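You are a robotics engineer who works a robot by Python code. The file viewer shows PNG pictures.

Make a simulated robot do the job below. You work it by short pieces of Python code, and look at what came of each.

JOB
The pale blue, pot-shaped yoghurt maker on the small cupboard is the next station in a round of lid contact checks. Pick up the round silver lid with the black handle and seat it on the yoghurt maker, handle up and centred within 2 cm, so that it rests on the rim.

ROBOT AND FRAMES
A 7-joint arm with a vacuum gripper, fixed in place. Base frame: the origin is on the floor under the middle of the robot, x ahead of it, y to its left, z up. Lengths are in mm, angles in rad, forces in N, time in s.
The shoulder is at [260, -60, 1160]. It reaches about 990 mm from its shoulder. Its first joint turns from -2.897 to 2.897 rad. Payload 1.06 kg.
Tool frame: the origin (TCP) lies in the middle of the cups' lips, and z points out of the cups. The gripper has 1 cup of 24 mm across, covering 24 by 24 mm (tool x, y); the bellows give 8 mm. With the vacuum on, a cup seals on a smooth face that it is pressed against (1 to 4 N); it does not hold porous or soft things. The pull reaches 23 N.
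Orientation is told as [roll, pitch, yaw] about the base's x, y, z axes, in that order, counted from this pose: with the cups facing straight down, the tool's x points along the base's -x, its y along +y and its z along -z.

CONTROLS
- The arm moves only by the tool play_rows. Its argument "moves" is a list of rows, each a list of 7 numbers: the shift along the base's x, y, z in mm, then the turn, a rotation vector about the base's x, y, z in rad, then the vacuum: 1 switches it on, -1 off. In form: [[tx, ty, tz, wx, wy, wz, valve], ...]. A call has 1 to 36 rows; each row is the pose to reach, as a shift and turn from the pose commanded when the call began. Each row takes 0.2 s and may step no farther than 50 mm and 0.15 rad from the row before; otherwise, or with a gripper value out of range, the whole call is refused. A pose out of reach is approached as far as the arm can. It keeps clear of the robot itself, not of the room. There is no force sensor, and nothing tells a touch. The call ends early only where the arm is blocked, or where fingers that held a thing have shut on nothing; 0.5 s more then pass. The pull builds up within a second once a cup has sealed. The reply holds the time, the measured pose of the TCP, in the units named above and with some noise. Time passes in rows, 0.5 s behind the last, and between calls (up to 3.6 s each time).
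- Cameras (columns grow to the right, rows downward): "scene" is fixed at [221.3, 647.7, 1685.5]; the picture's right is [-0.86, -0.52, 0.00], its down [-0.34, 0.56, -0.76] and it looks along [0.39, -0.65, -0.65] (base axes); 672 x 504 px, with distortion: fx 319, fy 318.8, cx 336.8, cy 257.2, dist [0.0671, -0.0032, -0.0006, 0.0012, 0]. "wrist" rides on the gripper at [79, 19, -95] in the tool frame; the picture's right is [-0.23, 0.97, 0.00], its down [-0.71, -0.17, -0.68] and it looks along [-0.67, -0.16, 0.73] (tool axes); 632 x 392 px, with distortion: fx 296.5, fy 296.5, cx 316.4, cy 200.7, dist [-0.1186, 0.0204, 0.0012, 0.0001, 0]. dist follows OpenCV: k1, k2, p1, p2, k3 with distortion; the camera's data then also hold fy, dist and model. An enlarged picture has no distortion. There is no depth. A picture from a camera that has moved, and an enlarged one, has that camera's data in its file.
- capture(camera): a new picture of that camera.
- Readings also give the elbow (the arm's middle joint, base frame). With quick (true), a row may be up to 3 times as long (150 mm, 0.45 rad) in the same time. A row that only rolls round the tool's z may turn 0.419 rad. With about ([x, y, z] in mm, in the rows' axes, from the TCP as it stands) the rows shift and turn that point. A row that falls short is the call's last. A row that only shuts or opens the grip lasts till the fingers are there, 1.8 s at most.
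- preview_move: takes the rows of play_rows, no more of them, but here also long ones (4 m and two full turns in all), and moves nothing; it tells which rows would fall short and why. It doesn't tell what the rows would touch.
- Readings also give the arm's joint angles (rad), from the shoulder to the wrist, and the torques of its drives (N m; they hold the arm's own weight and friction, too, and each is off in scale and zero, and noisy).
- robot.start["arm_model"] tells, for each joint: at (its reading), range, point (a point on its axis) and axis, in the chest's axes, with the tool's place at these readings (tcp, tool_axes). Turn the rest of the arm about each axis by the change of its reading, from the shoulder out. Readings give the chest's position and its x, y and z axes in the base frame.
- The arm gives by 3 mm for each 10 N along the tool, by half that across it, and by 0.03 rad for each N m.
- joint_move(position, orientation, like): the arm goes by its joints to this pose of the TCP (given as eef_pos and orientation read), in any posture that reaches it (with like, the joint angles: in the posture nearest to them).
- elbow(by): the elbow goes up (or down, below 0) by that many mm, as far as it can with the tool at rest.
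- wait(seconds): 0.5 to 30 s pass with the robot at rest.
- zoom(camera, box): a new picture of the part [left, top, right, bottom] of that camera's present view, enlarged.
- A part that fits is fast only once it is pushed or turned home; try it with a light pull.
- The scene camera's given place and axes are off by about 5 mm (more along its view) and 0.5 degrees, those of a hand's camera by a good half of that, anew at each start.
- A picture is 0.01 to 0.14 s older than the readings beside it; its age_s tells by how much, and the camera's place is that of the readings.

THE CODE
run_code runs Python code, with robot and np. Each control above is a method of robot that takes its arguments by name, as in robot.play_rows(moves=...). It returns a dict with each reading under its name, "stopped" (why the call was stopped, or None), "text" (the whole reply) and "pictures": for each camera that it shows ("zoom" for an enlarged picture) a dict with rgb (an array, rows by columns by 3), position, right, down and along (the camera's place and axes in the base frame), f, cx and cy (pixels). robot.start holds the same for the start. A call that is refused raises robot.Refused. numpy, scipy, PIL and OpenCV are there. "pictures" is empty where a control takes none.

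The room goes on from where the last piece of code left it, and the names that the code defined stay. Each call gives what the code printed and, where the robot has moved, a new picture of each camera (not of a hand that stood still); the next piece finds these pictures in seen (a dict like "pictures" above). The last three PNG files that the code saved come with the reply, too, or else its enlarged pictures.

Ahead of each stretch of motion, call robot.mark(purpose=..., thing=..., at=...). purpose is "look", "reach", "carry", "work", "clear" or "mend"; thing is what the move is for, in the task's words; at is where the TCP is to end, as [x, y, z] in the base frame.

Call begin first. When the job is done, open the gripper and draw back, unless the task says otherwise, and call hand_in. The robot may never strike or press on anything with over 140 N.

Request:
begin()

```text
The code runs in /workdir/runs/start0.
t: 0.0
eef_pos: [575.3, 42.1, 1360.3]
orientation: [0.001, -0.001, 0.001]
joint angles: [-0.419, -0.202, 0.086, 1.92, 0.017, 1.424, 0.497]
joint torques: [-0.11, -9.04, -0.01, -10.79, -0.6, -0.03, -0.01]
elbow: [216.8, -74.9, 1572.8]
chest position: [261.3, -1.0, 1159.7]
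chest axes: [[1.0, 0.0004, -0.0008], [-0.0004, 1.0, 0.0001], [0.0008, -0.0001, 1.0]]
at 0 s; pictures: scene, wrist
```

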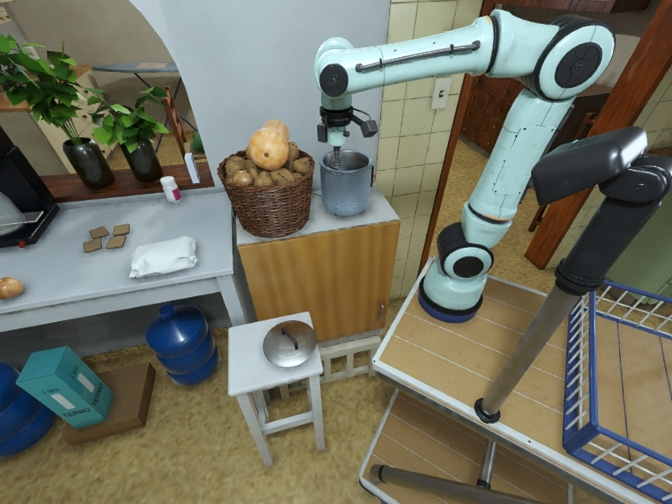

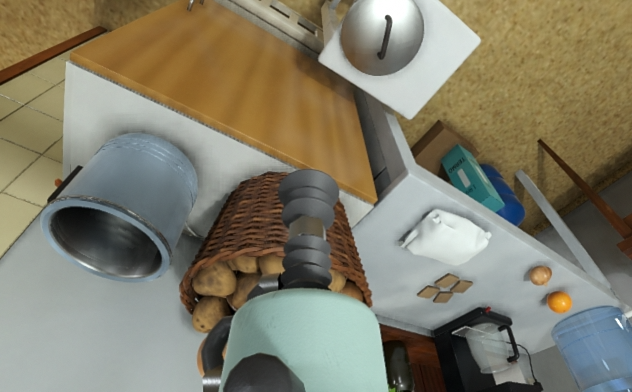

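```python
import json
from PIL import Image
s=robot.start
for k,v in s.items():
    if k!='pictures': print(k,v)
for k,p in s['pictures'].items():
    print(k,{a:(b if a!='rgb' else b.shape) for a,b in p.items()})
z1=robot.zoom(camera='scene',box=[240,300,340,385])
z2=robot.zoom(camera='scene',box=[295,135,405,225])
z3=robot.zoom(camera='wrist',box=[320,0,450,100])
for z in (z1,z2,z3):
    print({a:(b if a!='rgb' else b.shape) for a,b in z['pictures']['zoom'].items()})
```

```text
stopped None
text t: 0.0
eef_pos: [575.3, 42.1, 1360.3]
orientation: [0.001, -0.001, 0.001]
joint angles: [-0.419, -0.202, 0.086, 1.92, 0.017, 1.424, 0.497]
joint torques: [-0.11, -9.04, -0.01, -10.79, -0.6, -0.03, -0.01]
elbow: [216.8, -74.9, 1572.8]
chest position: [261.3, -1.0, 1159.7]
chest axes: [[1.0, 0.0004, -0.0008], [-0.0004, 1.0, 0.0001], [0.0008, -0.0001, 1.0]]
t 0.0
eef_pos [575.3, 42.1, 1360.3]
orientation [0.001, -0.001, 0.001]
joint angles [-0.419, -0.202, 0.086, 1.92, 0.017, 1.424, 0.497]
joint torques [-0.11, -9.04, -0.01, -10.79, -0.6, -0.03, -0.01]
elbow [216.8, -74.9, 1572.8]
chest position [261.3, -1.0, 1159.7]
chest axes [[1.0, 0.0004, -0.0008], [-0.0004, 1.0, 0.0001], [0.0008, -0.0001, 1.0]]
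arm_model {'at': [-0.41818, -0.20298, 0.08465, 1.92056, 0.01728, 1.42332, 0.49812], 'range': [[-2.86234, 2.86234], [-1.46608, 2.05949], [-2.56563, 2.56563], [0.03491, 2.56563], [-2.86234, 2.86234], [-2.00713, 2.00713], [-3.00197, 3.00197]], 'point': [[-0.9, -59.9, -149.4], [-1.0, -59.9, 0.6], [-23.9, -70.0, 122.0], [-43.6, -74.9, 413.4], [63.1, -16.1, 435.3], [312.2, 42.0, 398.9], [312.3, 42.0, 328.9]], 'axis': [[0.0008, -0.0001, -1.0], [-0.406, 0.9139, -0.0005], [-0.1851, -0.0817, 0.9793], [-0.4803, 0.8769, -0.0176], [0.8689, 0.4729, -0.1462], [-0.4781, 0.8783, -0.0005], [0.0008, -0.0001, -1.0]], 'slides': [False, False, False, False, False, False, False], 'tcp': [312.4, 42.0, 200.9], 'tool_axes': [[-1.0, -0.0004, -0.0008], [-0.0004, 1.0, -0.0001], [0.0008, -0.0001, -1.0]]}
scene {'position': array([ 221.3,  647.7, 1685.5]), 'right': array([-0.8562, -0.5166,  0.    ]), 'down': array([-0.3372,  0.5589, -0.7576]), 'along': array([ 0.3913, -0.6487, -0.6528]), 'f': 319.0, 'cx': 336.8, 'cy': 257.2, 'fy': 318.8, 'dist': array([ 0.0671, -0.0032, -0.0006,  0.0012,  0.    ]), 'model': 'radial', 'age_s': 0.029, 'rgb': (504, 672, 3)}
wrist {'position': array([ 495.1,   61.3, 1454.8]), 'right': array([ 2.336e-01,  9.723e-01, -2.000e-04]), 'down': array([ 0.7085, -0.1701,  0.6849]), 'along': array([ 0.6659, -0.1601, -0.7287]), 'f': 296.5, 'cx': 316.4, 'cy': 200.7, 'fy': 296.5, 'dist': array([-1.186e-01,  2.040e-02,  1.200e-03,  1.000e-04,  0.000e+00]), 'model': 'radial', 'age_s': 0.03, 'rgb': (392, 632, 3)}
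{'position': array([ 221.3,  647.7, 1685.5]), 'right': array([-0.8562, -0.5166,  0.    ]), 'down': array([-0.3372,  0.5589, -0.7576]), 'along': array([ 0.3913, -0.6487, -0.6528]), 'f': 1918.8, 'cx': 615.7, 'cy': -256.2, 'age_s': 0.029, 'rgb': (506, 672, 3)}
{'position': array([ 221.3,  647.7, 1685.5]), 'right': array([-0.8562, -0.5166,  0.    ]), 'down': array([-0.3372,  0.5589, -0.7576]), 'along': array([ 0.3913, -0.6487, -0.6528]), 'f': 1813.8, 'cx': 261.5, 'cy': 687.7, 'age_s': 0.029, 'rgb': (506, 672, 3)}
{'position': array([ 495.1,   61.3, 1454.8]), 'right': array([ 2.336e-01,  9.723e-01, -2.000e-04]), 'down': array([ 0.7085, -0.1701,  0.6849]), 'along': array([ 0.6659, -0.1601, -0.7287]), 'f': 988.7, 'cx': 67.1, 'cy': 730.3, 'age_s': 0.03, 'rgb': (389, 632, 3)}
at 0 s; pictures: 002_zoom.png, 003_zoom.png, 004_zoom.png
```

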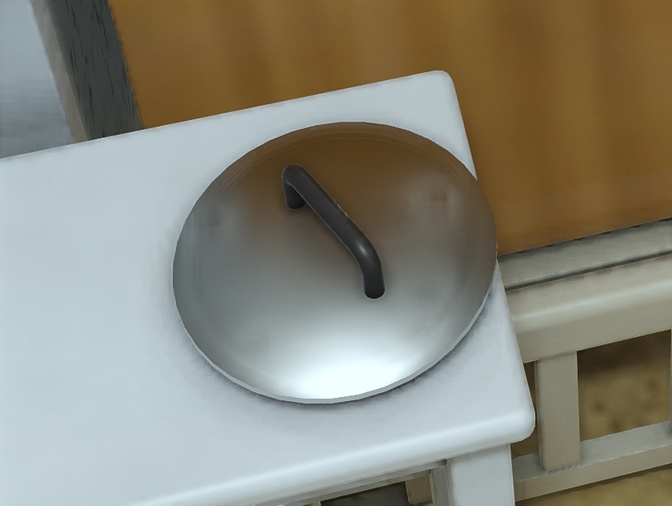

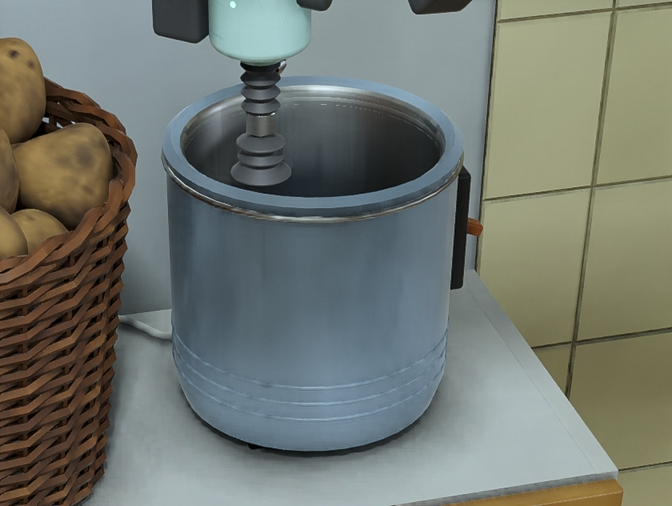

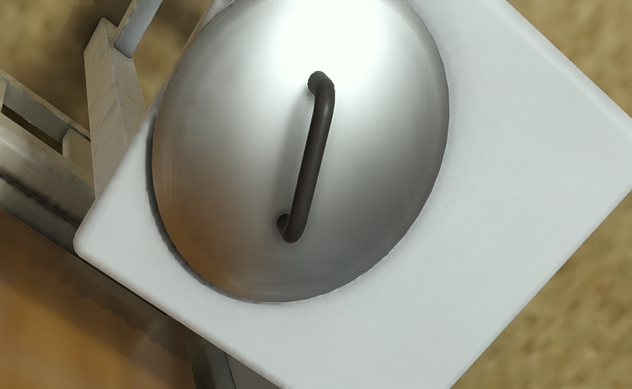

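```python
import cv2
Z1,Z2,Z3=[z['pictures']['zoom'] for z in (z1,z2,z3)]
z4=robot.zoom(camera='wrist',box=[25,120,215,295]); Z4=z4['pictures']['zoom']
def ray(p,uv):
    uv=np.array(uv,float)
    if 'dist' in p:
        K=np.array([[p['f'],0,p['cx']],[0,p.get('fy',p['f']),p['cy']],[0,0,1]])
        xy=cv2.undistortPointsIter(uv.reshape(1,1,2),K,np.array(p['dist']),None,None,(3,100,1e-9)).ravel()
    else:
        xy=(uv-[p['cx'],p['cy']])/p['f']
    d=p['right']*xy[0]+p['down']*xy[1]+p['along']
    return np.array(p['position'],float),d/np.linalg.norm(d)
def proj(p,X):
    X=np.atleast_2d(X)-p['position']
    x=X@p['right']/(X@p['along']); y=X@p['down']/(X@p['along'])
    if 'dist' in p:
        k1,k2,p1,p2,k3=p['dist']; r=x*x+y*y; k=1+k1*r+k2*r*r+k3*r**3
        x,y=x*k+2*p1*x*y+p2*(r+2*x*x), y*k+p1*(r+2*y*y)+2*p2*x*y
    return np.c_[p['cx']+p['f']*x,p['cy']+p.get('fy',p['f'])*y]
def tri(*obs):
    A=np.zeros((3,3));b=np.zeros(3);rs=[ray(*o) for o in obs]
    for o,d in rs:
        M=np.eye(3)-np.outer(d,d);A+=M;b+=M@o
    X=np.linalg.solve(A,b)
    return X.round(1),[round(float(np.linalg.norm(np.cross(X-o,d))),1) for o,d in rs]
def atz(p,uv,z):
    o,d=ray(p,uv);return o+d*(z-o[2])/d[2]
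print('foot near',tri((Z1,(374,291)),(Z3,(318,82))))
print('foot far',tri((Z1,(295,203)),(Z3,(286,223))))
print('stool corner',tri((Z1,(445,72)),(Z3,(76,247))))
print({a:(b if a!='rgb' else b.shape) for a,b in Z4.items()})
```

```text
foot near (array([657.6, 183.6, 736.5]), [3.7, 3.7])
foot far (array([735.4, 157.8, 733. ]), [3.7, 3.7])
stool corner (array([725.4,  15.5, 711.8]), [5.7, 5.7])
{'position': array([ 495.1,   61.3, 1454.8]), 'right': array([ 2.336e-01,  9.723e-01, -2.000e-04]), 'down': array([ 0.7085, -0.1701,  0.6849]), 'along': array([ 0.6659, -0.1601, -0.7287]), 'f': 577.4, 'cx': 740.5, 'cy': 180.5, 'age_s': 0.03, 'rgb': (389, 632, 3)}
at 0 s; pictures: 005_zoom.png
```

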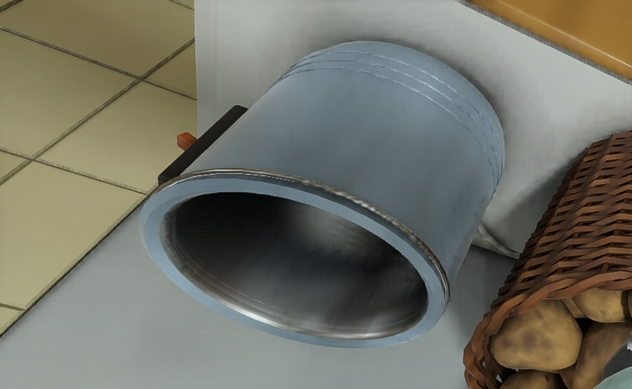

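```python
from scipy.optimize import least_squares
def circ(c,n=360):
    a=np.linspace(0,2*np.pi,n);return np.c_[c[0]+c[3]*np.cos(a),c[1]+c[3]*np.sin(a),np.full(n,c[2])]
def cres(c,obs):
    r=[]
    for p,pts in obs:
        for uv in pts:
            X=atz(p,uv,c[2]); r.append(np.hypot(X[0]-c[0],X[1]-c[1])-c[3])
    return np.array(r)
def fitc(obs,c0):
    o=least_squares(cres,c0,args=(obs,));return o.x.round(1),o.fun.round(1)
def overlay(p,curves,name,sc=2,pts=[]):
    im=cv2.resize(np.ascontiguousarray(p['rgb']),None,fx=sc,fy=sc,interpolation=cv2.INTER_CUBIC)
    cols=[(255,0,0),(0,255,0),(255,255,0),(255,0,255)]
    for i,X in enumerate(curves):
        for u in proj(p,X):
            if np.all(np.abs(u)<5000): cv2.circle(im,tuple(int(round(a)) for a in (u+.5)*sc-.5),1,cols[i%4],-1)
    Image.fromarray(im).save(name)
lid1=[(173,270),(182,222),(215,178),(270,140),(350,122),(420,135),(470,172),(497,240),(487,297),(450,351),(390,389),(320,403),(250,389),(195,345)]
lid3=[(152,150),(160,95),(190,42),(230,4),(410,2),(437,45),(450,110),(437,180),(400,240),(340,287),(275,302),(215,289),(170,240)]
cl,r=fitc([(Z1,lid1),(Z3,lid3)],[700,170,720,90]);print(cl,r)
pot2=[(163,150),(175,118),(215,93),(310,77),(380,83),(435,105),(464,147),(445,180),(400,199),(320,210),(240,202),(185,178)]
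pot4=[(140,222),(152,197),(200,178),(260,180),(330,200),(400,238),(440,285),(440,320),(400,344),(350,348),(280,338),(210,308),(160,268)]
cp,r=fitc([(Z2,pot2),(Z4,pot4)],[600,-150,1200,90]);print(cp,r)
pi2=[(180,145),(195,115),(235,96),(310,85),(380,93),(425,113),(446,145),(430,172),(390,188),(320,197),(240,189),(195,168)]
pi4=[(160,228),(170,205),(215,192),(270,196),(330,212),(390,245),(425,285),(424,316),(390,335),(350,339),(280,327),(220,302),(175,264)]
cpi,r=fitc([(Z2,pi2),(Z4,pi4)],[600,-150,1200,90]);print(cpi,r)
overlay(Z1,[circ(cl,90)],'a.png');overlay(Z2,[circ(cp,90),circ(cpi,90)],'b.png');overlay(Z4,[circ(cp,90),circ(cpi,90)],'c.png')
```

```text
[696.8 169.2 727.   95.5] [ 2.   4.4  3.3  2.6  0.8 -1.  -3.3 -4.8 -4.6 -2.9 -1.4 -0.   0.8  1.3
  1.5  4.8  4.5  3.5  3.1  1.2 -0.2 -1.6 -3.8 -4.6 -4.3 -0.9 -0.4]
[ 774.3 -352.1 1178.6  103.9] [  4.5   3.    2.9   0.3  -2.5 -10.1 -13.6  -8.9  -6.5  -1.4   3.4   4.2
   5.9   7.    7.9   7.    3.6  -0.3  -4.8  -6.1  -6.2  -3.6   4.1   5.2
   5. ]
[ 770.3 -345.2 1182.4   89.2] [  7.1   6.3   3.6   0.1  -4.8 -10.1 -11.4  -8.6  -8.3  -4.7   3.    6.2
   8.5  10.4   8.2   4.9   3.   -1.   -4.3  -5.9  -7.3  -5.1  -0.5   4.5
   6. ]
at 0 s; pictures: a.png, b.png, c.png
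```

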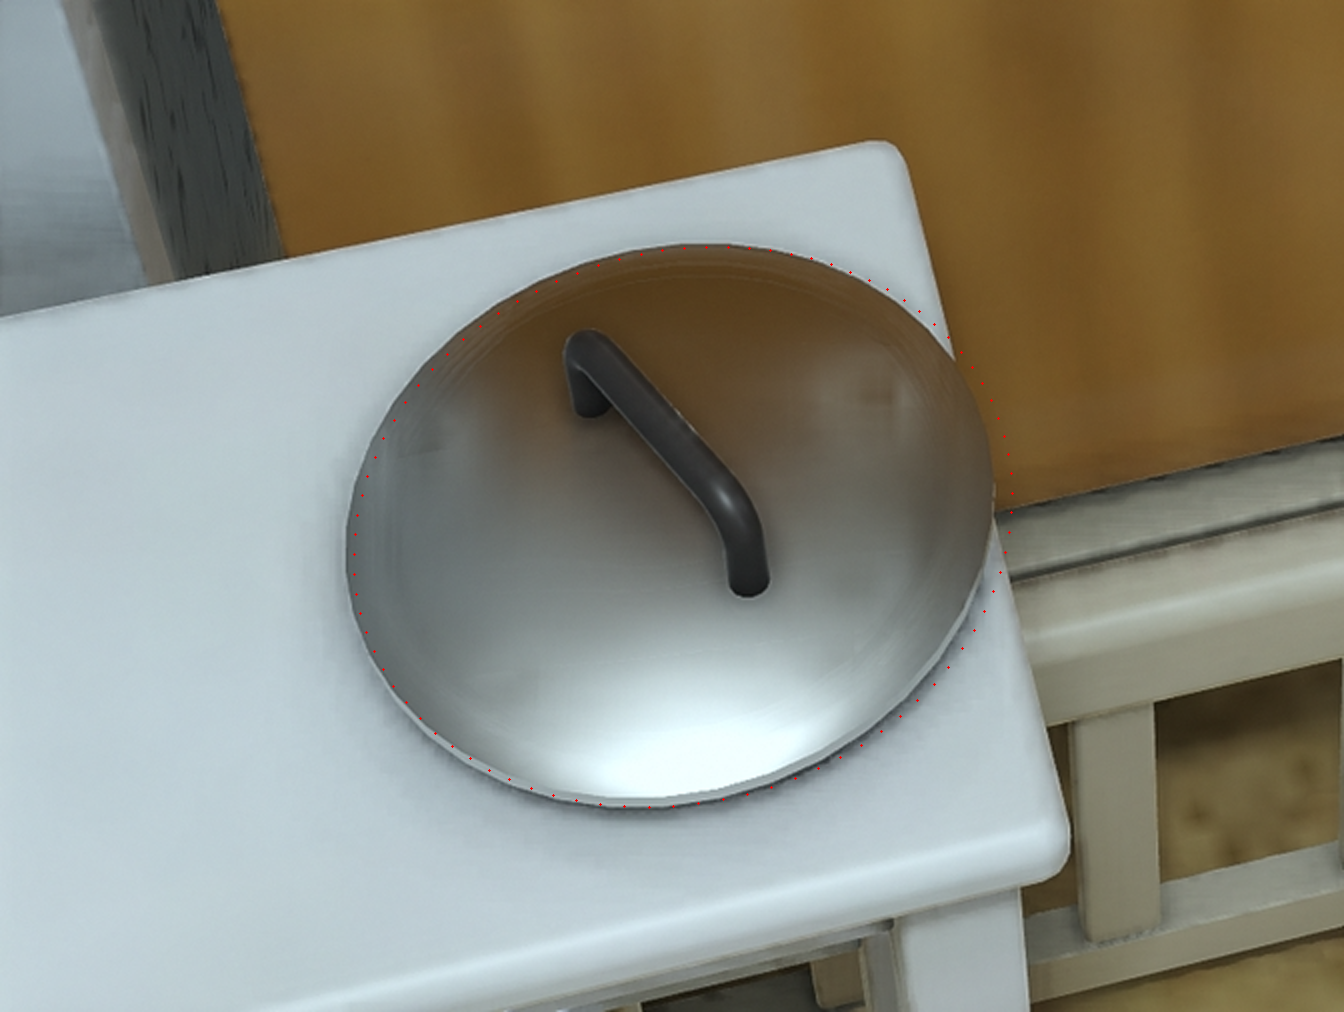

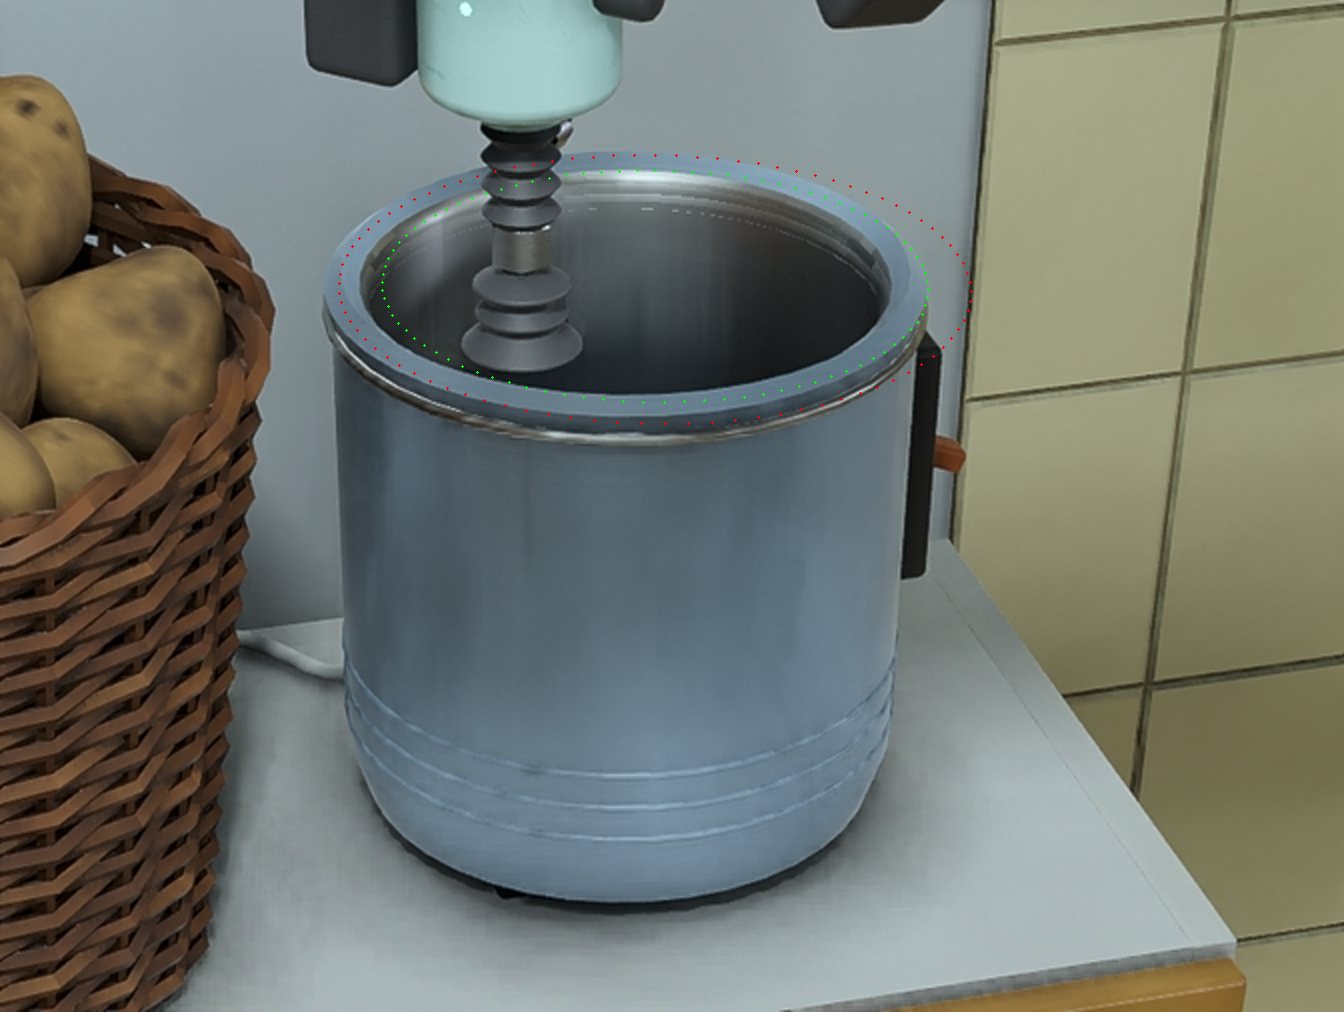

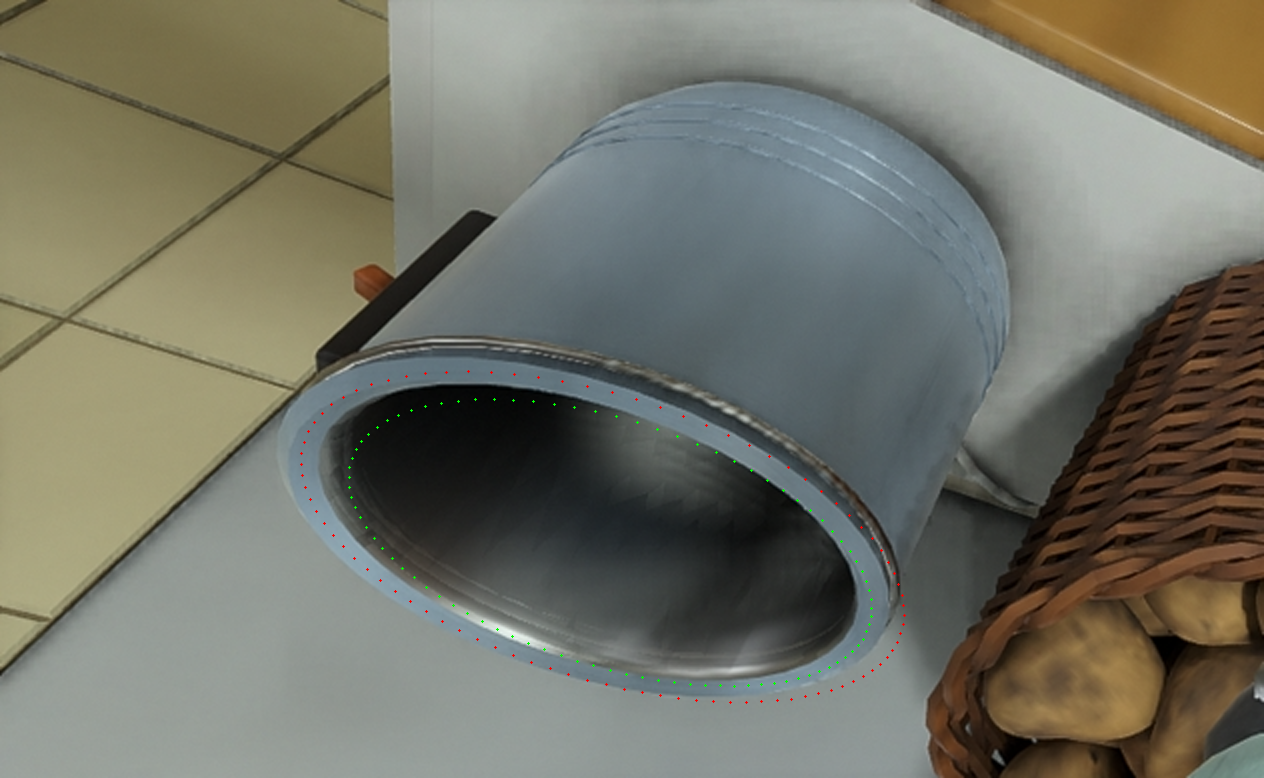

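```python
def Z(cam,box): return robot.zoom(camera=cam,box=[float(b) for b in box])['pictures']['zoom']
S0=s['pictures']['scene'];W0=s['pictures']['wrist']
def zc(cam,u,v):
    w,h=(112,84) if cam=='scene' else (105,65)
    W,H=(672,504) if cam=='scene' else (632,392)
    l=min(max(u-w/2,0),W-w);t=min(max(v-h/2,0),H-h)
    return Z(cam,[l,t,l+w,t+h])
def crop(p,uv,h=50,sc=3):
    u,v=int(round(uv[0])),int(round(uv[1]))
    im=cv2.copyMakeBorder(np.ascontiguousarray(p['rgb']),400,400,400,400,cv2.BORDER_CONSTANT)[v+400-h:v+400+h,u+400-h:u+400+h]
    im=cv2.resize(im,None,fx=sc,fy=sc,interpolation=cv2.INTER_CUBIC)
    return im,(u-h,v-h)
def via(p0,uv,p1):
    o,d=ray(p0,uv);return proj(p1,p1['position']+d*1000)[0]
feat={'cupR':((399,220),(69,60)),'cupL':((237,245),(375,204)),'lever':((374,178),(57,183)),'stoolFL':((228,328),(410,118)),'stoolNL':((228,394),(480,40)),'onion':((9,288),(541,275)),'tablec':((232,273),(409,173)),'stoolFR':((309,312),(319,59))}
FZ={};rows=[]
for k,(a,b) in feat.items():
    pa=zc('scene',*a);pb=zc('wrist',*b)
    ia,oa=crop(pa,via(S0,a,pa));ib,ob=crop(pb,via(W0,b,pb))
    FZ[k]=(pa,oa,pb,ob);rows.append(np.vstack([ia,ib]))
Image.fromarray(np.hstack(rows[:4])).save('a.png');Image.fromarray(np.hstack(rows[4:])).save('b.png')
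ZC=Z('wrist',[228,160,388,300]);overlay(ZC,[circ([*(W0['position']+[79,-19,-95]),12],40)],'c.png')
print(proj(Z2,s['eef_pos']))
```

```text
[[285.30021486 171.93033728]]
at 0 s; pictures: a.png, b.png, c.png
```

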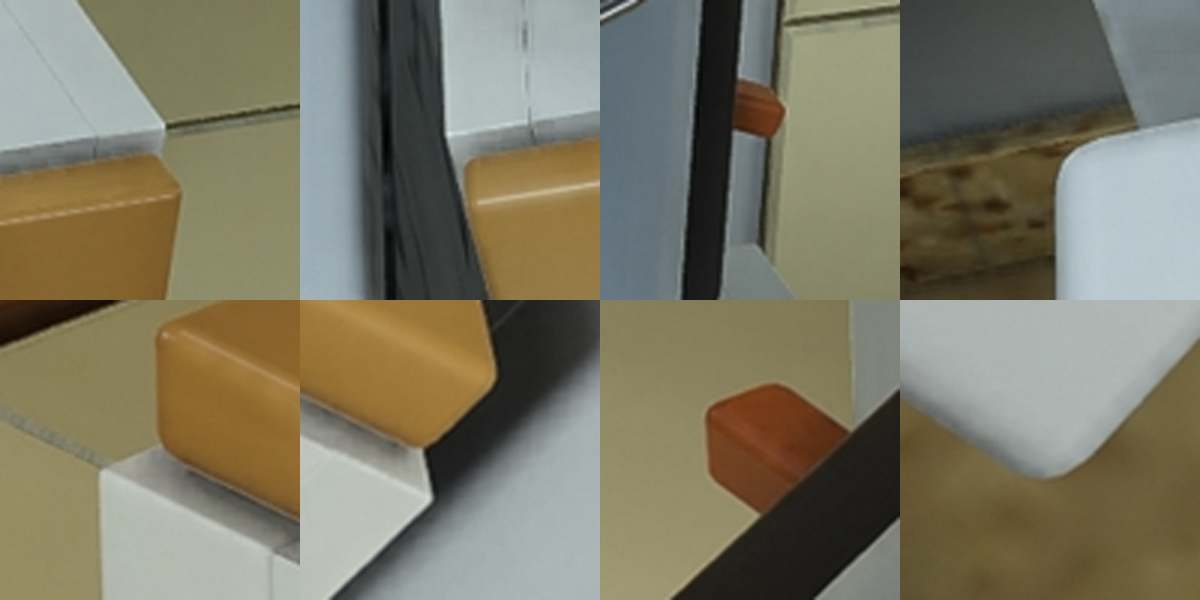

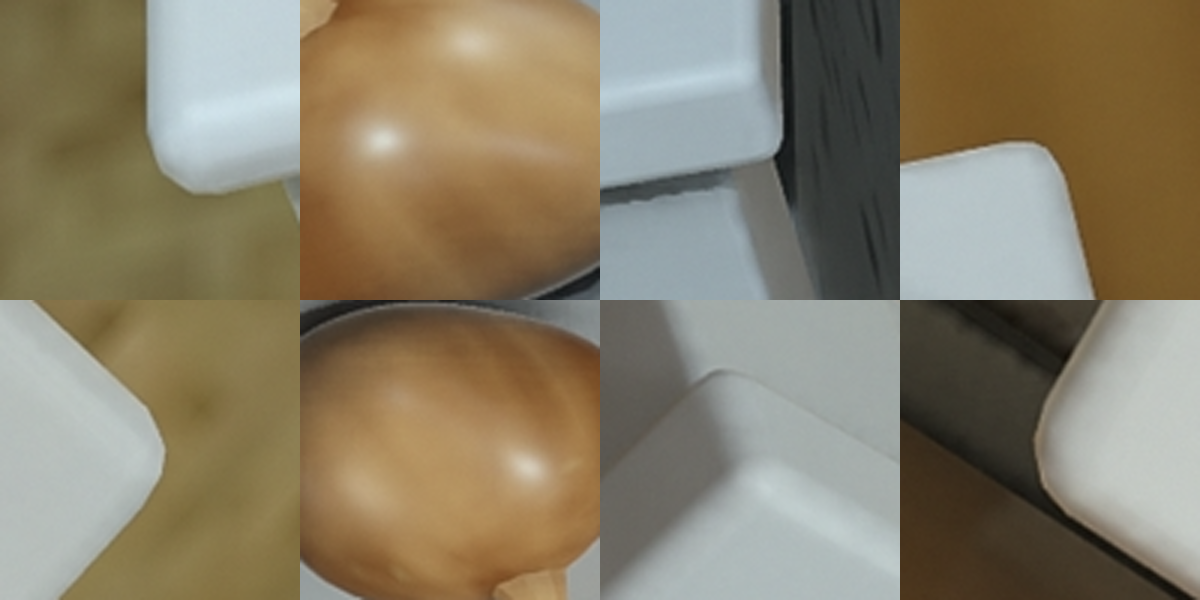

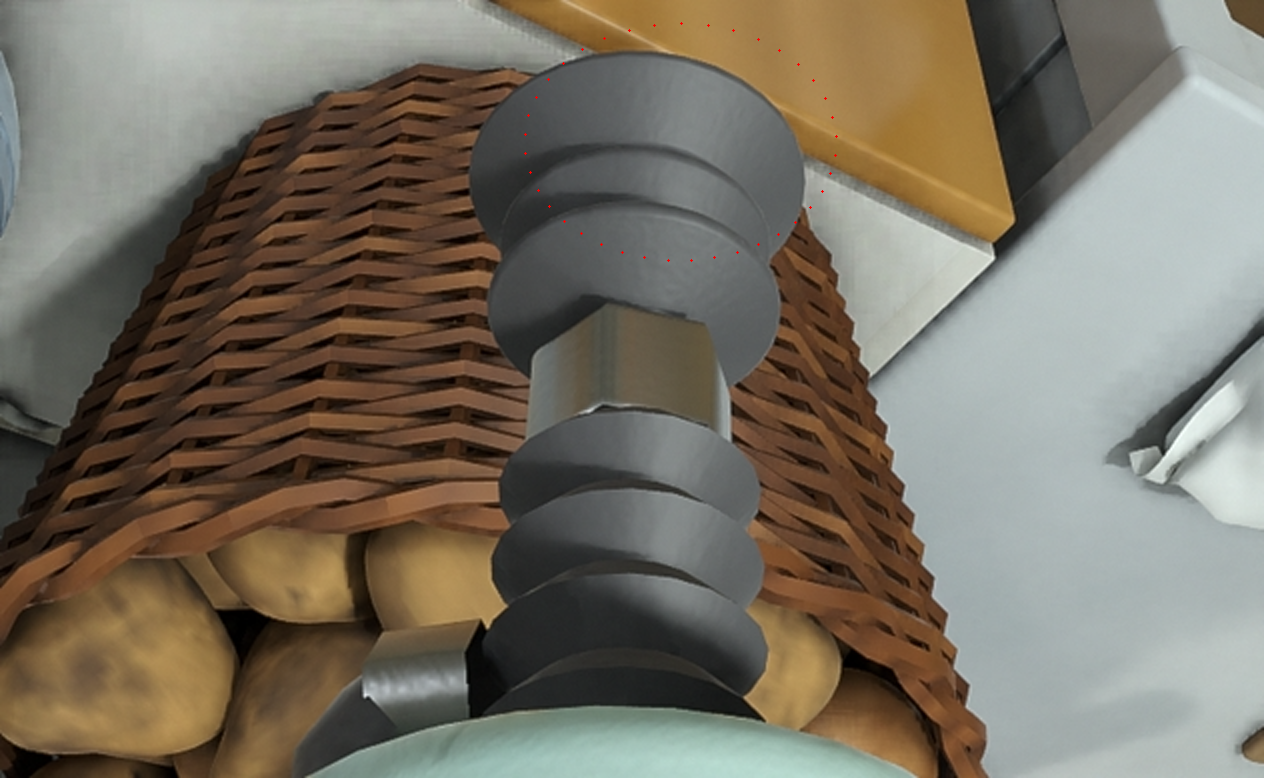

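```python
from scipy.spatial.transform import Rotation as Rot
def isS(p): return np.linalg.norm(p['position']-S0['position'])<1
def corr(p,x):
    d=x[:6] if isS(p) else x[6:12]
    R=np.c_[p['right'],p['down'],p['along']]
    q=dict(p);q['position']=p['position']+R@d[:3]
    R2=R@Rot.from_rotvec(d[3:]/1000).as_matrix()
    q['right'],q['down'],q['along']=R2.T
    return q
def fp(k,a,b):
    pa,oa,pb,ob=FZ[k]
    f=lambda o,u:np.array(o)+(np.array(u)%300+.5)/3-.5
    return [(pa,f(oa,a)),(pb,f(ob,b))]
h2=lambda L:[((u+.5)/2-.5,(v+.5)/2-.5) for u,v in L]
PTS={'cupR':(fp('cupR',(164,125),(102,470)),1),'cupL':(fp('cupL',(446,135),(432,499)),1),
 'tablec':(fp('tablec',(755,80),(758,478)),3),
 'stFL':(fp('stoolFL',(1068,155),(1047,474)),4),'stFR':(fp('stoolFR',(1050,151),(1043,470)),4),
 'fn':([(Z1,(374,290)),(Z3,(318,82))],2),'ff':([(Z1,(295,201)),(Z3,(287,224))],2)}
KNOWN=[(Z2,(260.7,171.2),np.array(s['eef_pos']),1.5)]
lid1=h2([(346,550),(357,468),(397,390),(450,335),(520,290),(600,258),(700,243),(790,253),(870,286),(940,343),(980,412),(994,490),(980,572),(935,660),(860,735),(770,781),(650,799),(560,793),(470,758),(400,696),(360,625)])
pot2=h2([(326,288),(345,243),(400,200),(460,175),(630,152),(740,161),(830,188),(895,230),(927,290),(905,345),(850,381),(760,408),(640,418),(520,408),(420,378),(352,335)])
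pi2=h2([(360,284),(380,240),(430,207),(630,169),(730,177),(810,203),(870,243),(892,290),(870,333),(820,363),(740,386),(640,395),(520,385),(430,356),(380,322)])
pot4=h2([(279,450),(290,408),(340,372),(420,357),(520,362),(620,387),(720,428),(810,490),(870,558),(888,610),(865,660),(800,688),(700,696),(600,684),(500,655),(400,603),(320,535)])
pi4=h2([(319,460),(335,420),(390,392),(470,384),(560,395),(660,426),(750,473),(820,532),(857,600),(840,645),(780,672),(700,677),(600,663),(500,632),(410,583),(345,522)])
CIR={'lid':([(Z1,lid1,1.5),(Z3,lid3,2)],cl),'pot':([(Z2,pot2,2),(Z4,pot4,2)],cp),'pin':([(Z2,pi2,1.5),(Z4,pi4,1.5)],cpi)}
cupe=h2([(470,180),(480,130),(520,87),(580,58),(640,51),(700,60),(760,92),(795,135),(805,180),(795,222),(483,228)])
tcp0=W0['position']+np.array([79,-19,-95.])
def cpix(p,c,pts):
    U=proj(p,circ(c,721));out=[]
    for uv in pts:
        i=np.argmin(((U[:-1]-uv)**2).sum(1));t=U[i+1]-U[i-1 if i else -2];t/=np.linalg.norm(t)
        e=uv-U[i];out.append(e[0]*t[1]-e[1]*t[0])
    return np.array(out)
def BA(verbose=True):
    kp=list(PTS);kc=list(CIR)
    x0=np.r_[np.zeros(12),12,np.concatenate([tri(*PTS[k][0])[0] for k in kp]),np.concatenate([CIR[k][1] for k in kc])]
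    def res(x,det=False):
        D={'prior':np.r_[x[:12]/[5,5,10,9,9,9,3,3,6,5,5,5],(x[12]-12)/.3]}
        i=13
        for k in kp:
            D[k]=np.concatenate([(proj(corr(p,x),x[i:i+3])[0]-uv)/PTS[k][1] for p,uv in PTS[k][0]]);i+=3
        for k in kc:
            D[k]=np.concatenate([cpix(corr(p,x),x[i:i+4],np.array(pts))/sg for p,pts,sg in CIR[k][0]]);i+=4
        D['known']=np.concatenate([(proj(corr(p,x),X)[0]-uv)/sg for p,uv,X,sg in KNOWN])
        D['cup']=cpix(corr(ZC,x),[*tcp0,x[12]],np.array(cupe))/5
        return D if det else np.concatenate(list(D.values()))
    o=least_squares(res,x0,diff_step=None,jac='3-point');x=o.x
    sd=np.sqrt(np.diag(np.linalg.inv(o.jac.T@o.jac)))
    out={};i=13
    print('cam',x[:13].round(1),sd[:13].round(1))
    D=res(x,True)
    for k in kp+kc:
        n=3 if k in kp else 4
        out[k]=x[i:i+n];print(k,x[i:i+n].round(1),sd[i:i+n].round(1),'rms',np.sqrt((D[k]**2).mean()).round(2));i+=n
    print(D['known'].round(1),D['cup'].round(1))
    return x[:12],out
np.set_printoptions(suppress=True,linewidth=160)
xc,G=BA()
```

```text
cam [ 1.4 -4.3 -4.7 -7.3  9.8  5.6  3.2 -2.4  6.5  4.3 -1.2 -5.4 12.2] [2.9 2.9 8.7 2.8 3.4 3.3 0.5 0.5 2.2 2.6 3.4 3.4 0.2]
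cupR [ 524.8 -344.2 1003.9] [2.  5.6 5.6] rms 0.21
cupL [950.8  79.8 998.4] [5.6 2.  5.7] rms 0.22
tablec [900.6 161.8 972.3] [5.4 2.3 6.4] rms 0.41
stFL [930.3 223.9 705.8] [ 6.9  3.3 11.2] rms 0.18
stFR [718.1  13.3 708.1] [ 4.1  3.  11.2] rms 0.24
fn [652.  181.8 733.8] [2.9 2.5 9.4] rms 0.12
ff [728.4 156.4 734.2] [3.7 2.5 9.5] rms 0.27
lid [690.  168.1 725.3  94.9] [3.1 2.3 9.3 1.2] rms 0.71
pot [ 751.6 -324.1 1191.5   96.9] [3.6 5.8 3.5 1.3] rms 0.64
pin [ 748.9 -319.4 1194.2   84.2] [3.4 5.4 3.3 1.1] rms 0.57
[0.2 0.1] [-0.2 -0.2  0.1 -0.  -0.  -0.1 -0.1 -0.1 -0.1 -0.1 -0.4]
at 0 s; pictures: none, as the robot has not moved
```

```python
cur_p=np.array(s['eef_pos']);cur_R=Rot.identity()
def prof(n,ramp=2.5):
    t=(np.arange(n)+.5);v=np.minimum(1,np.minimum(t,n-t)/ramp);return np.cumsum(v)/v.sum()
def rows_path(P,R1,valve,step=45,ramp=2.5,nmin=2):
    P=np.vstack([cur_p,P]);L=np.r_[0,np.cumsum(np.linalg.norm(np.diff(P,axis=0),axis=1))]
    w=(R1*cur_R.inv()).as_rotvec();n=nmin
    while True:
        f=prof(n,ramp);m=np.diff(np.r_[0,f]).max()
        if m*L[-1]<=step and m*np.linalg.norm(w)<=.13:break
        n+=1
    return [[*[float(np.interp(a*L[-1],L,P[:,k])-cur_p[k]) for k in range(3)],*map(float,w*a),valve] for a in f]
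def play(rows):
    global cur_p,cur_R
    r=robot.play_rows(moves=rows);print(r['text'])
    cur_p=cur_p+np.array(rows[-1][:3]);cur_R=Rot.from_rotvec(rows[-1][3:6])*cur_R
    print('cmd',cur_p.round(1),cur_R.as_euler('xyz').round(3),r['stopped'])
    return r
h=G['ff']-G['fn'];h[2]=0;h/=np.linalg.norm(h);n=np.array([-h[1],h[0],0])
Rg=Rot.from_rotvec(np.cross([0,0,1],n)*0.08);N=Rg.apply([0,0,1])
g=np.r_[G['lid'][:2],737]+27*n
hov=g+75*N
rows=rows_path([hov],Rg,-1)
w=Rg.as_rotvec()
pv=robot.preview_move(moves=rows+[[*map(float,np.array(q)-cur_p),*map(float,w),-1] for q in (g-10*N,[690,170,1100],[720,-100,1280],[758,-297,1270],[758,-297,1200])])
print(pv['text'])
```

```text
every row is in reach
at 0 s; pictures: scene, wrist
```

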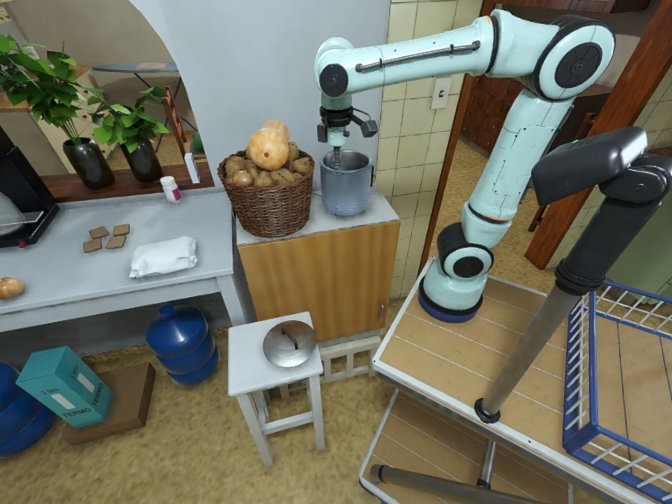

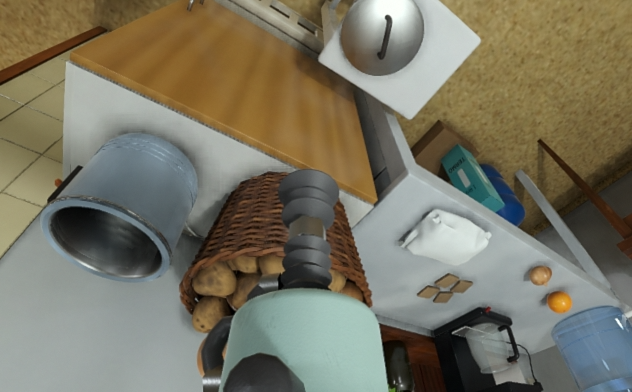

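```python
robot.mark(purpose='reach',thing='round silver lid',at=[float(a) for a in hov])
r=play(rows)
R1=r;W1=r['pictures']['wrist']
Z5=Z('scene',[232,295,344,379])
overlay(corr(W1,xc),[circ(G['lid'],120),np.array([G['fn'],G['ff']]),circ([*g,12],20)],'a.png')
overlay(corr(Z5,xc),[circ(G['lid'],120),np.array([r['eef_pos']])],'b.png')
```

```text
t: 4.2
eef_pos: [699.2, 200.0, 811.9]
orientation: [-0.077, 0.024, -0.003]
joint angles: [-0.654, 0.995, 0.037, 1.883, -0.234, 0.34, 0.902]
joint torques: [-0.33, -37.21, -0.73, -4.12, -0.13, 0.01, 0.02]
elbow: [550.6, 166.7, 1349.8]
joints allow a turn about the tool's z of: [3.142, -4.712]
chest position: [261.6, -0.5, 1159.6]
chest axes: [[1.0, 0.0, -0.0011], [0.0, 1.0, -0.0004], [0.0011, 0.0004, 1.0]]
cmd [700.3 199.4 811.8] [-0.076  0.025 -0.001] None
Traceback (most recent call last):
  File "code7", line 4, in <module>
    R1=r;W1=r['pictures']['wrist']
            ~~~~~~~~~~~~~^^^^^^^^^
KeyError: 'wrist'
at 4 s; pictures: scene, wrist
```

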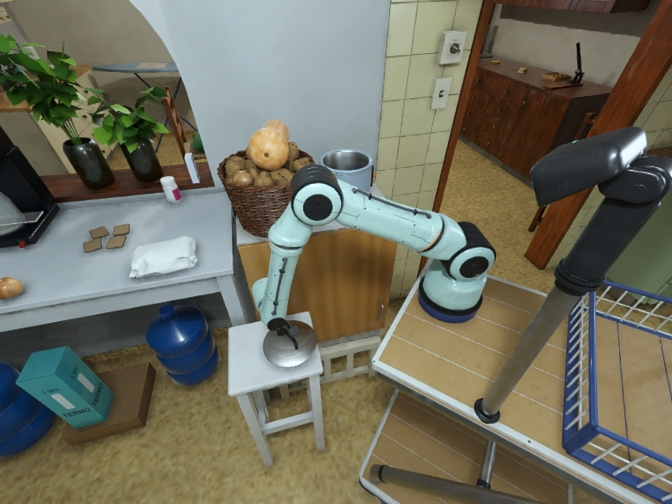

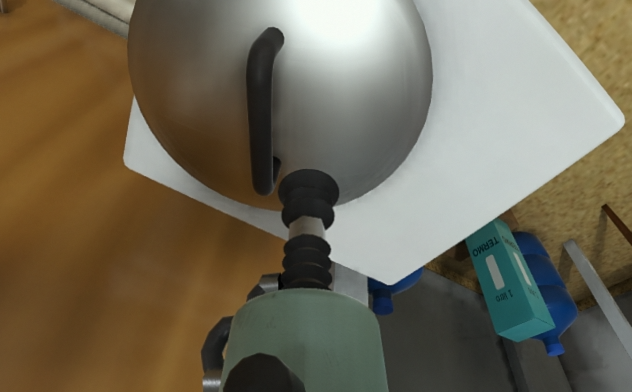

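```python
W1=seen['wrist']
Z5=Z('scene',[232,295,344,379])
Z6=Z('wrist',[105,0,465,225])
Z7=Z('scene',[290,120,402,204])
overlay(corr(Z6,xc),[circ(G['lid'],120),np.array([G['fn'],G['ff']]),circ([*g,12],20)],'a.png')
overlay(corr(Z5,xc),[circ(G['lid'],120),np.array([r['eef_pos']])],'b.png')
overlay(corr(Z7,xc),[circ(G['pot'],60),circ(G['pin'],60)],'c.png')
```

```text
at 4 s; pictures: a.png, b.png, c.png
```

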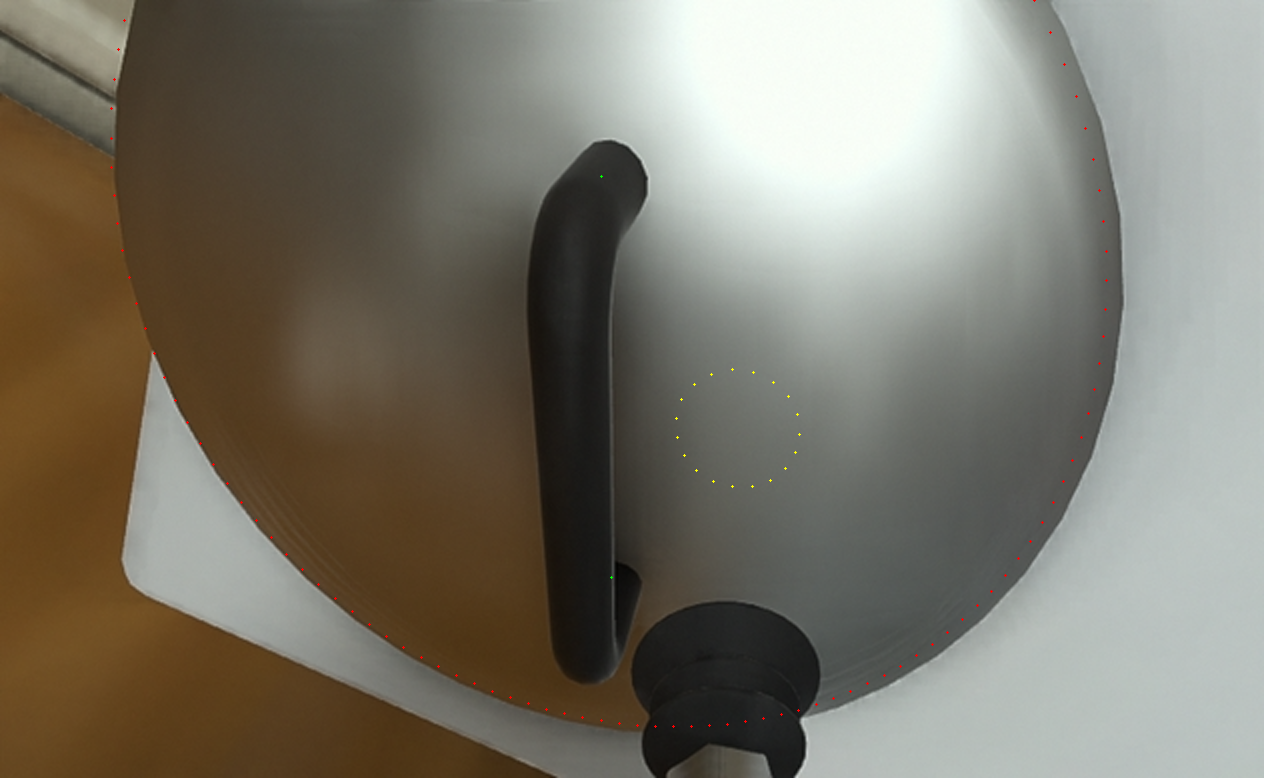

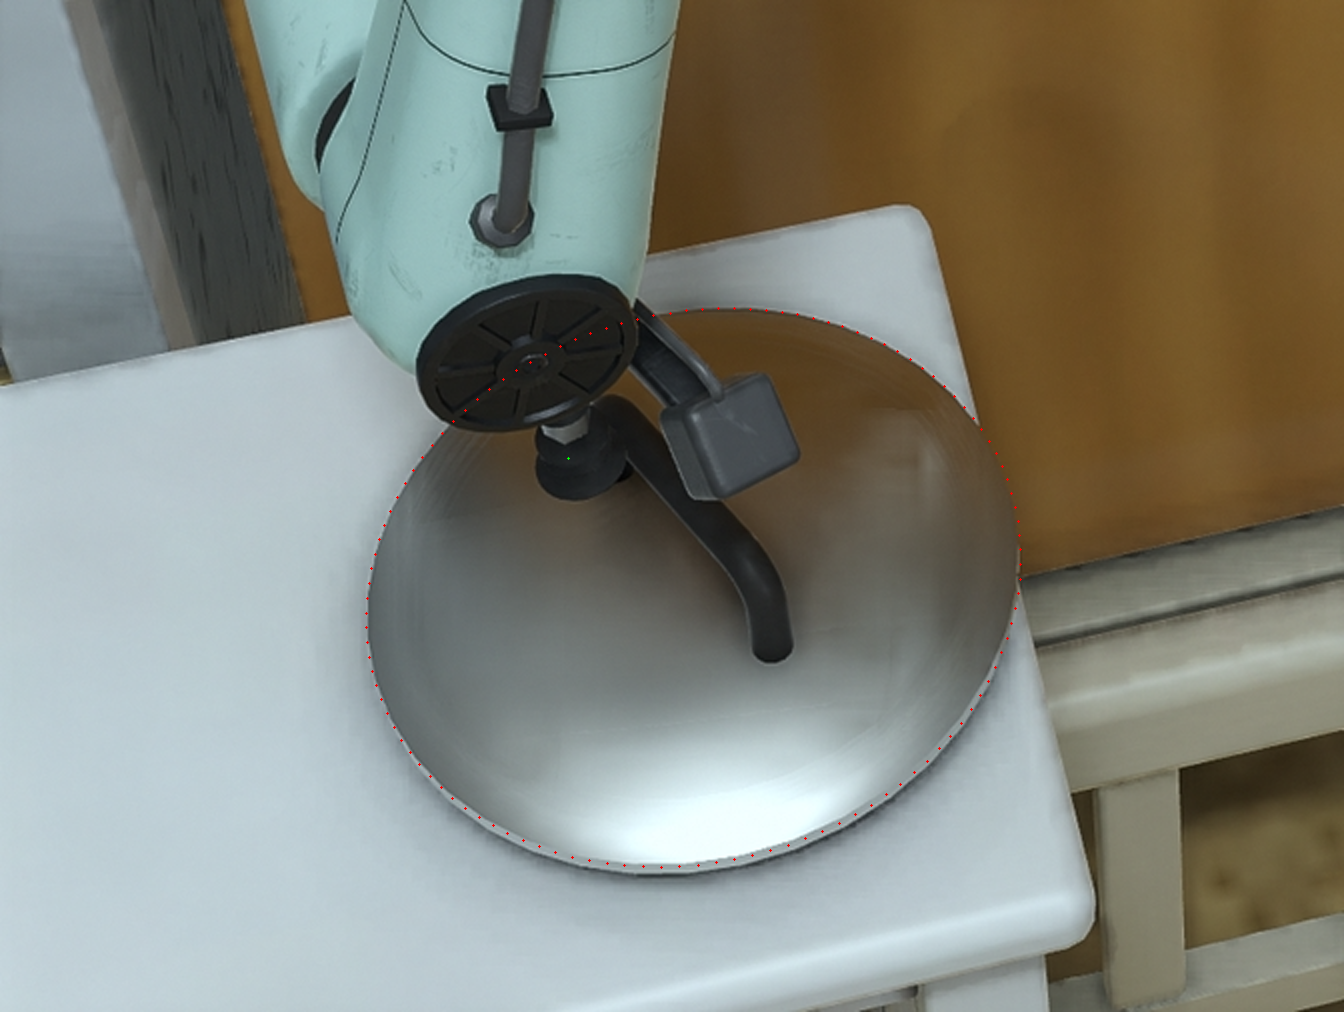

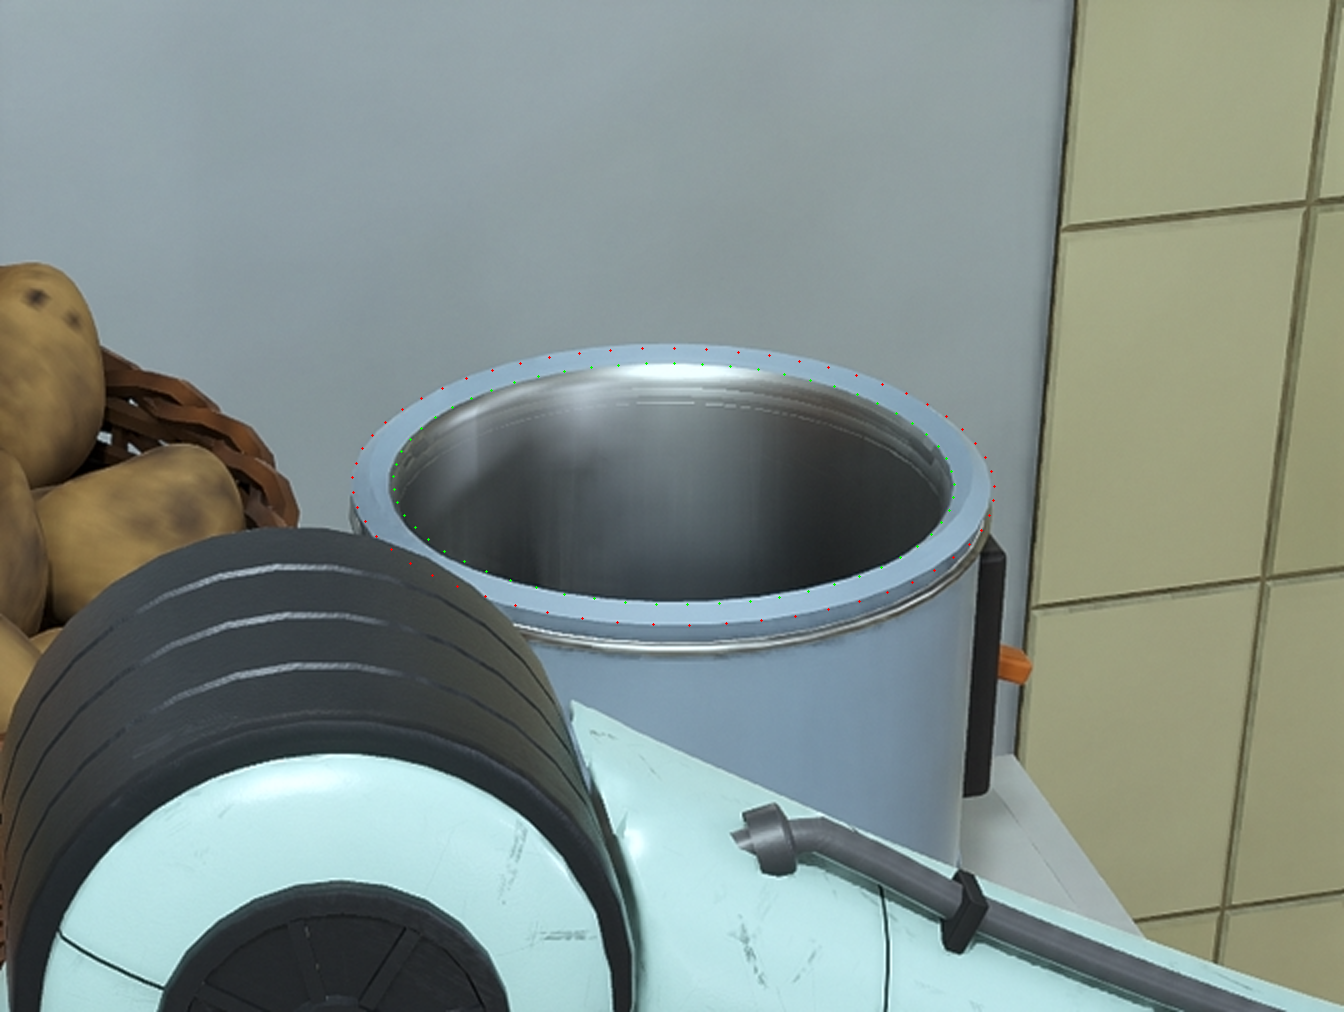

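```python
lid6=h2([(133,3),(118,90),(115,170),(125,260),(152,350),(205,452),(280,550),(370,630),(470,688),(560,720),(635,731),(815,715),(900,678),(990,608),(1063,515),(1110,390),(1123,295),(1119,210),(1099,115),(1054,3)])
CIR['lid'][0].append((Z6,lid6,2))
PTS['fn'][0].append((Z6,h2([(609,180)])[0]))
PTS['ff'][0].append((Z6,h2([(616,583)])[0]))
PTS['stFR'][0].append((Z6,h2([(130,583)])[0]))
KNOWN.append((Z5,h2([(580,463)])[0],np.array([699.7,199.7,811.9]),1.5))
xc,G=BA()
print(tri((corr(Z6,xc),h2([(584,655)])[0]),(corr(Z1,xc),h2([(587,352)])[0])))
overlay(corr(Z6,xc),[circ(G['lid'],120),np.array([G['fn'],G['ff']]),circ([*g,12],20)],'a.png')
```

```text
cam [ 2.5 -6.3 -3.3 -9.3  7.2  8.8  2.7 -2.4  6.6  3.   2.8 -2.5 12.1] [2.8 2.2 1.7 2.2 3.1 2.  0.4 0.4 1.9 1.3 2.1 2.8 0.2]
cupR [ 526.1 -341.8 1003.1] [1.9 2.1 2.3] rms 0.17
cupL [ 950.7   81.5 1000.7] [1.5 1.3 1.7] rms 0.24
tablec [900.6 163.3 974.9] [2.5 1.4 2.8] rms 0.4
stFL [930.7 226.4 709.8] [3.7 1.8 5.4] rms 0.19
stFR [719.4  16.7 712.1] [2.  2.  3.4] rms 0.4
fn [652.9 184.1 737. ] [1.3 1.  2.9] rms 0.22
ff [729.2 158.7 736.8] [1.8 1.2 2.8] rms 0.33
lid [691.1 170.8 728.4  94.6] [1.2 0.7 1.7 0.2] rms 0.62
pot [ 751.6 -322.1 1191.1   96.4] [2.5 3.5 2.3 0.7] rms 0.63
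pin [ 748.9 -317.3 1193.8   83.8] [2.3 3.  2.  0.5] rms 0.64
[ 0.7  0.1 -1.2 -1.5] [-0.3 -0.2  0.2  0.2  0.2  0.1  0.1  0.  -0.1 -0.3 -0.7]
(array([725.6, 159.3, 765.5]), [0.5, 0.5])
at 4 s; pictures: a.png
```

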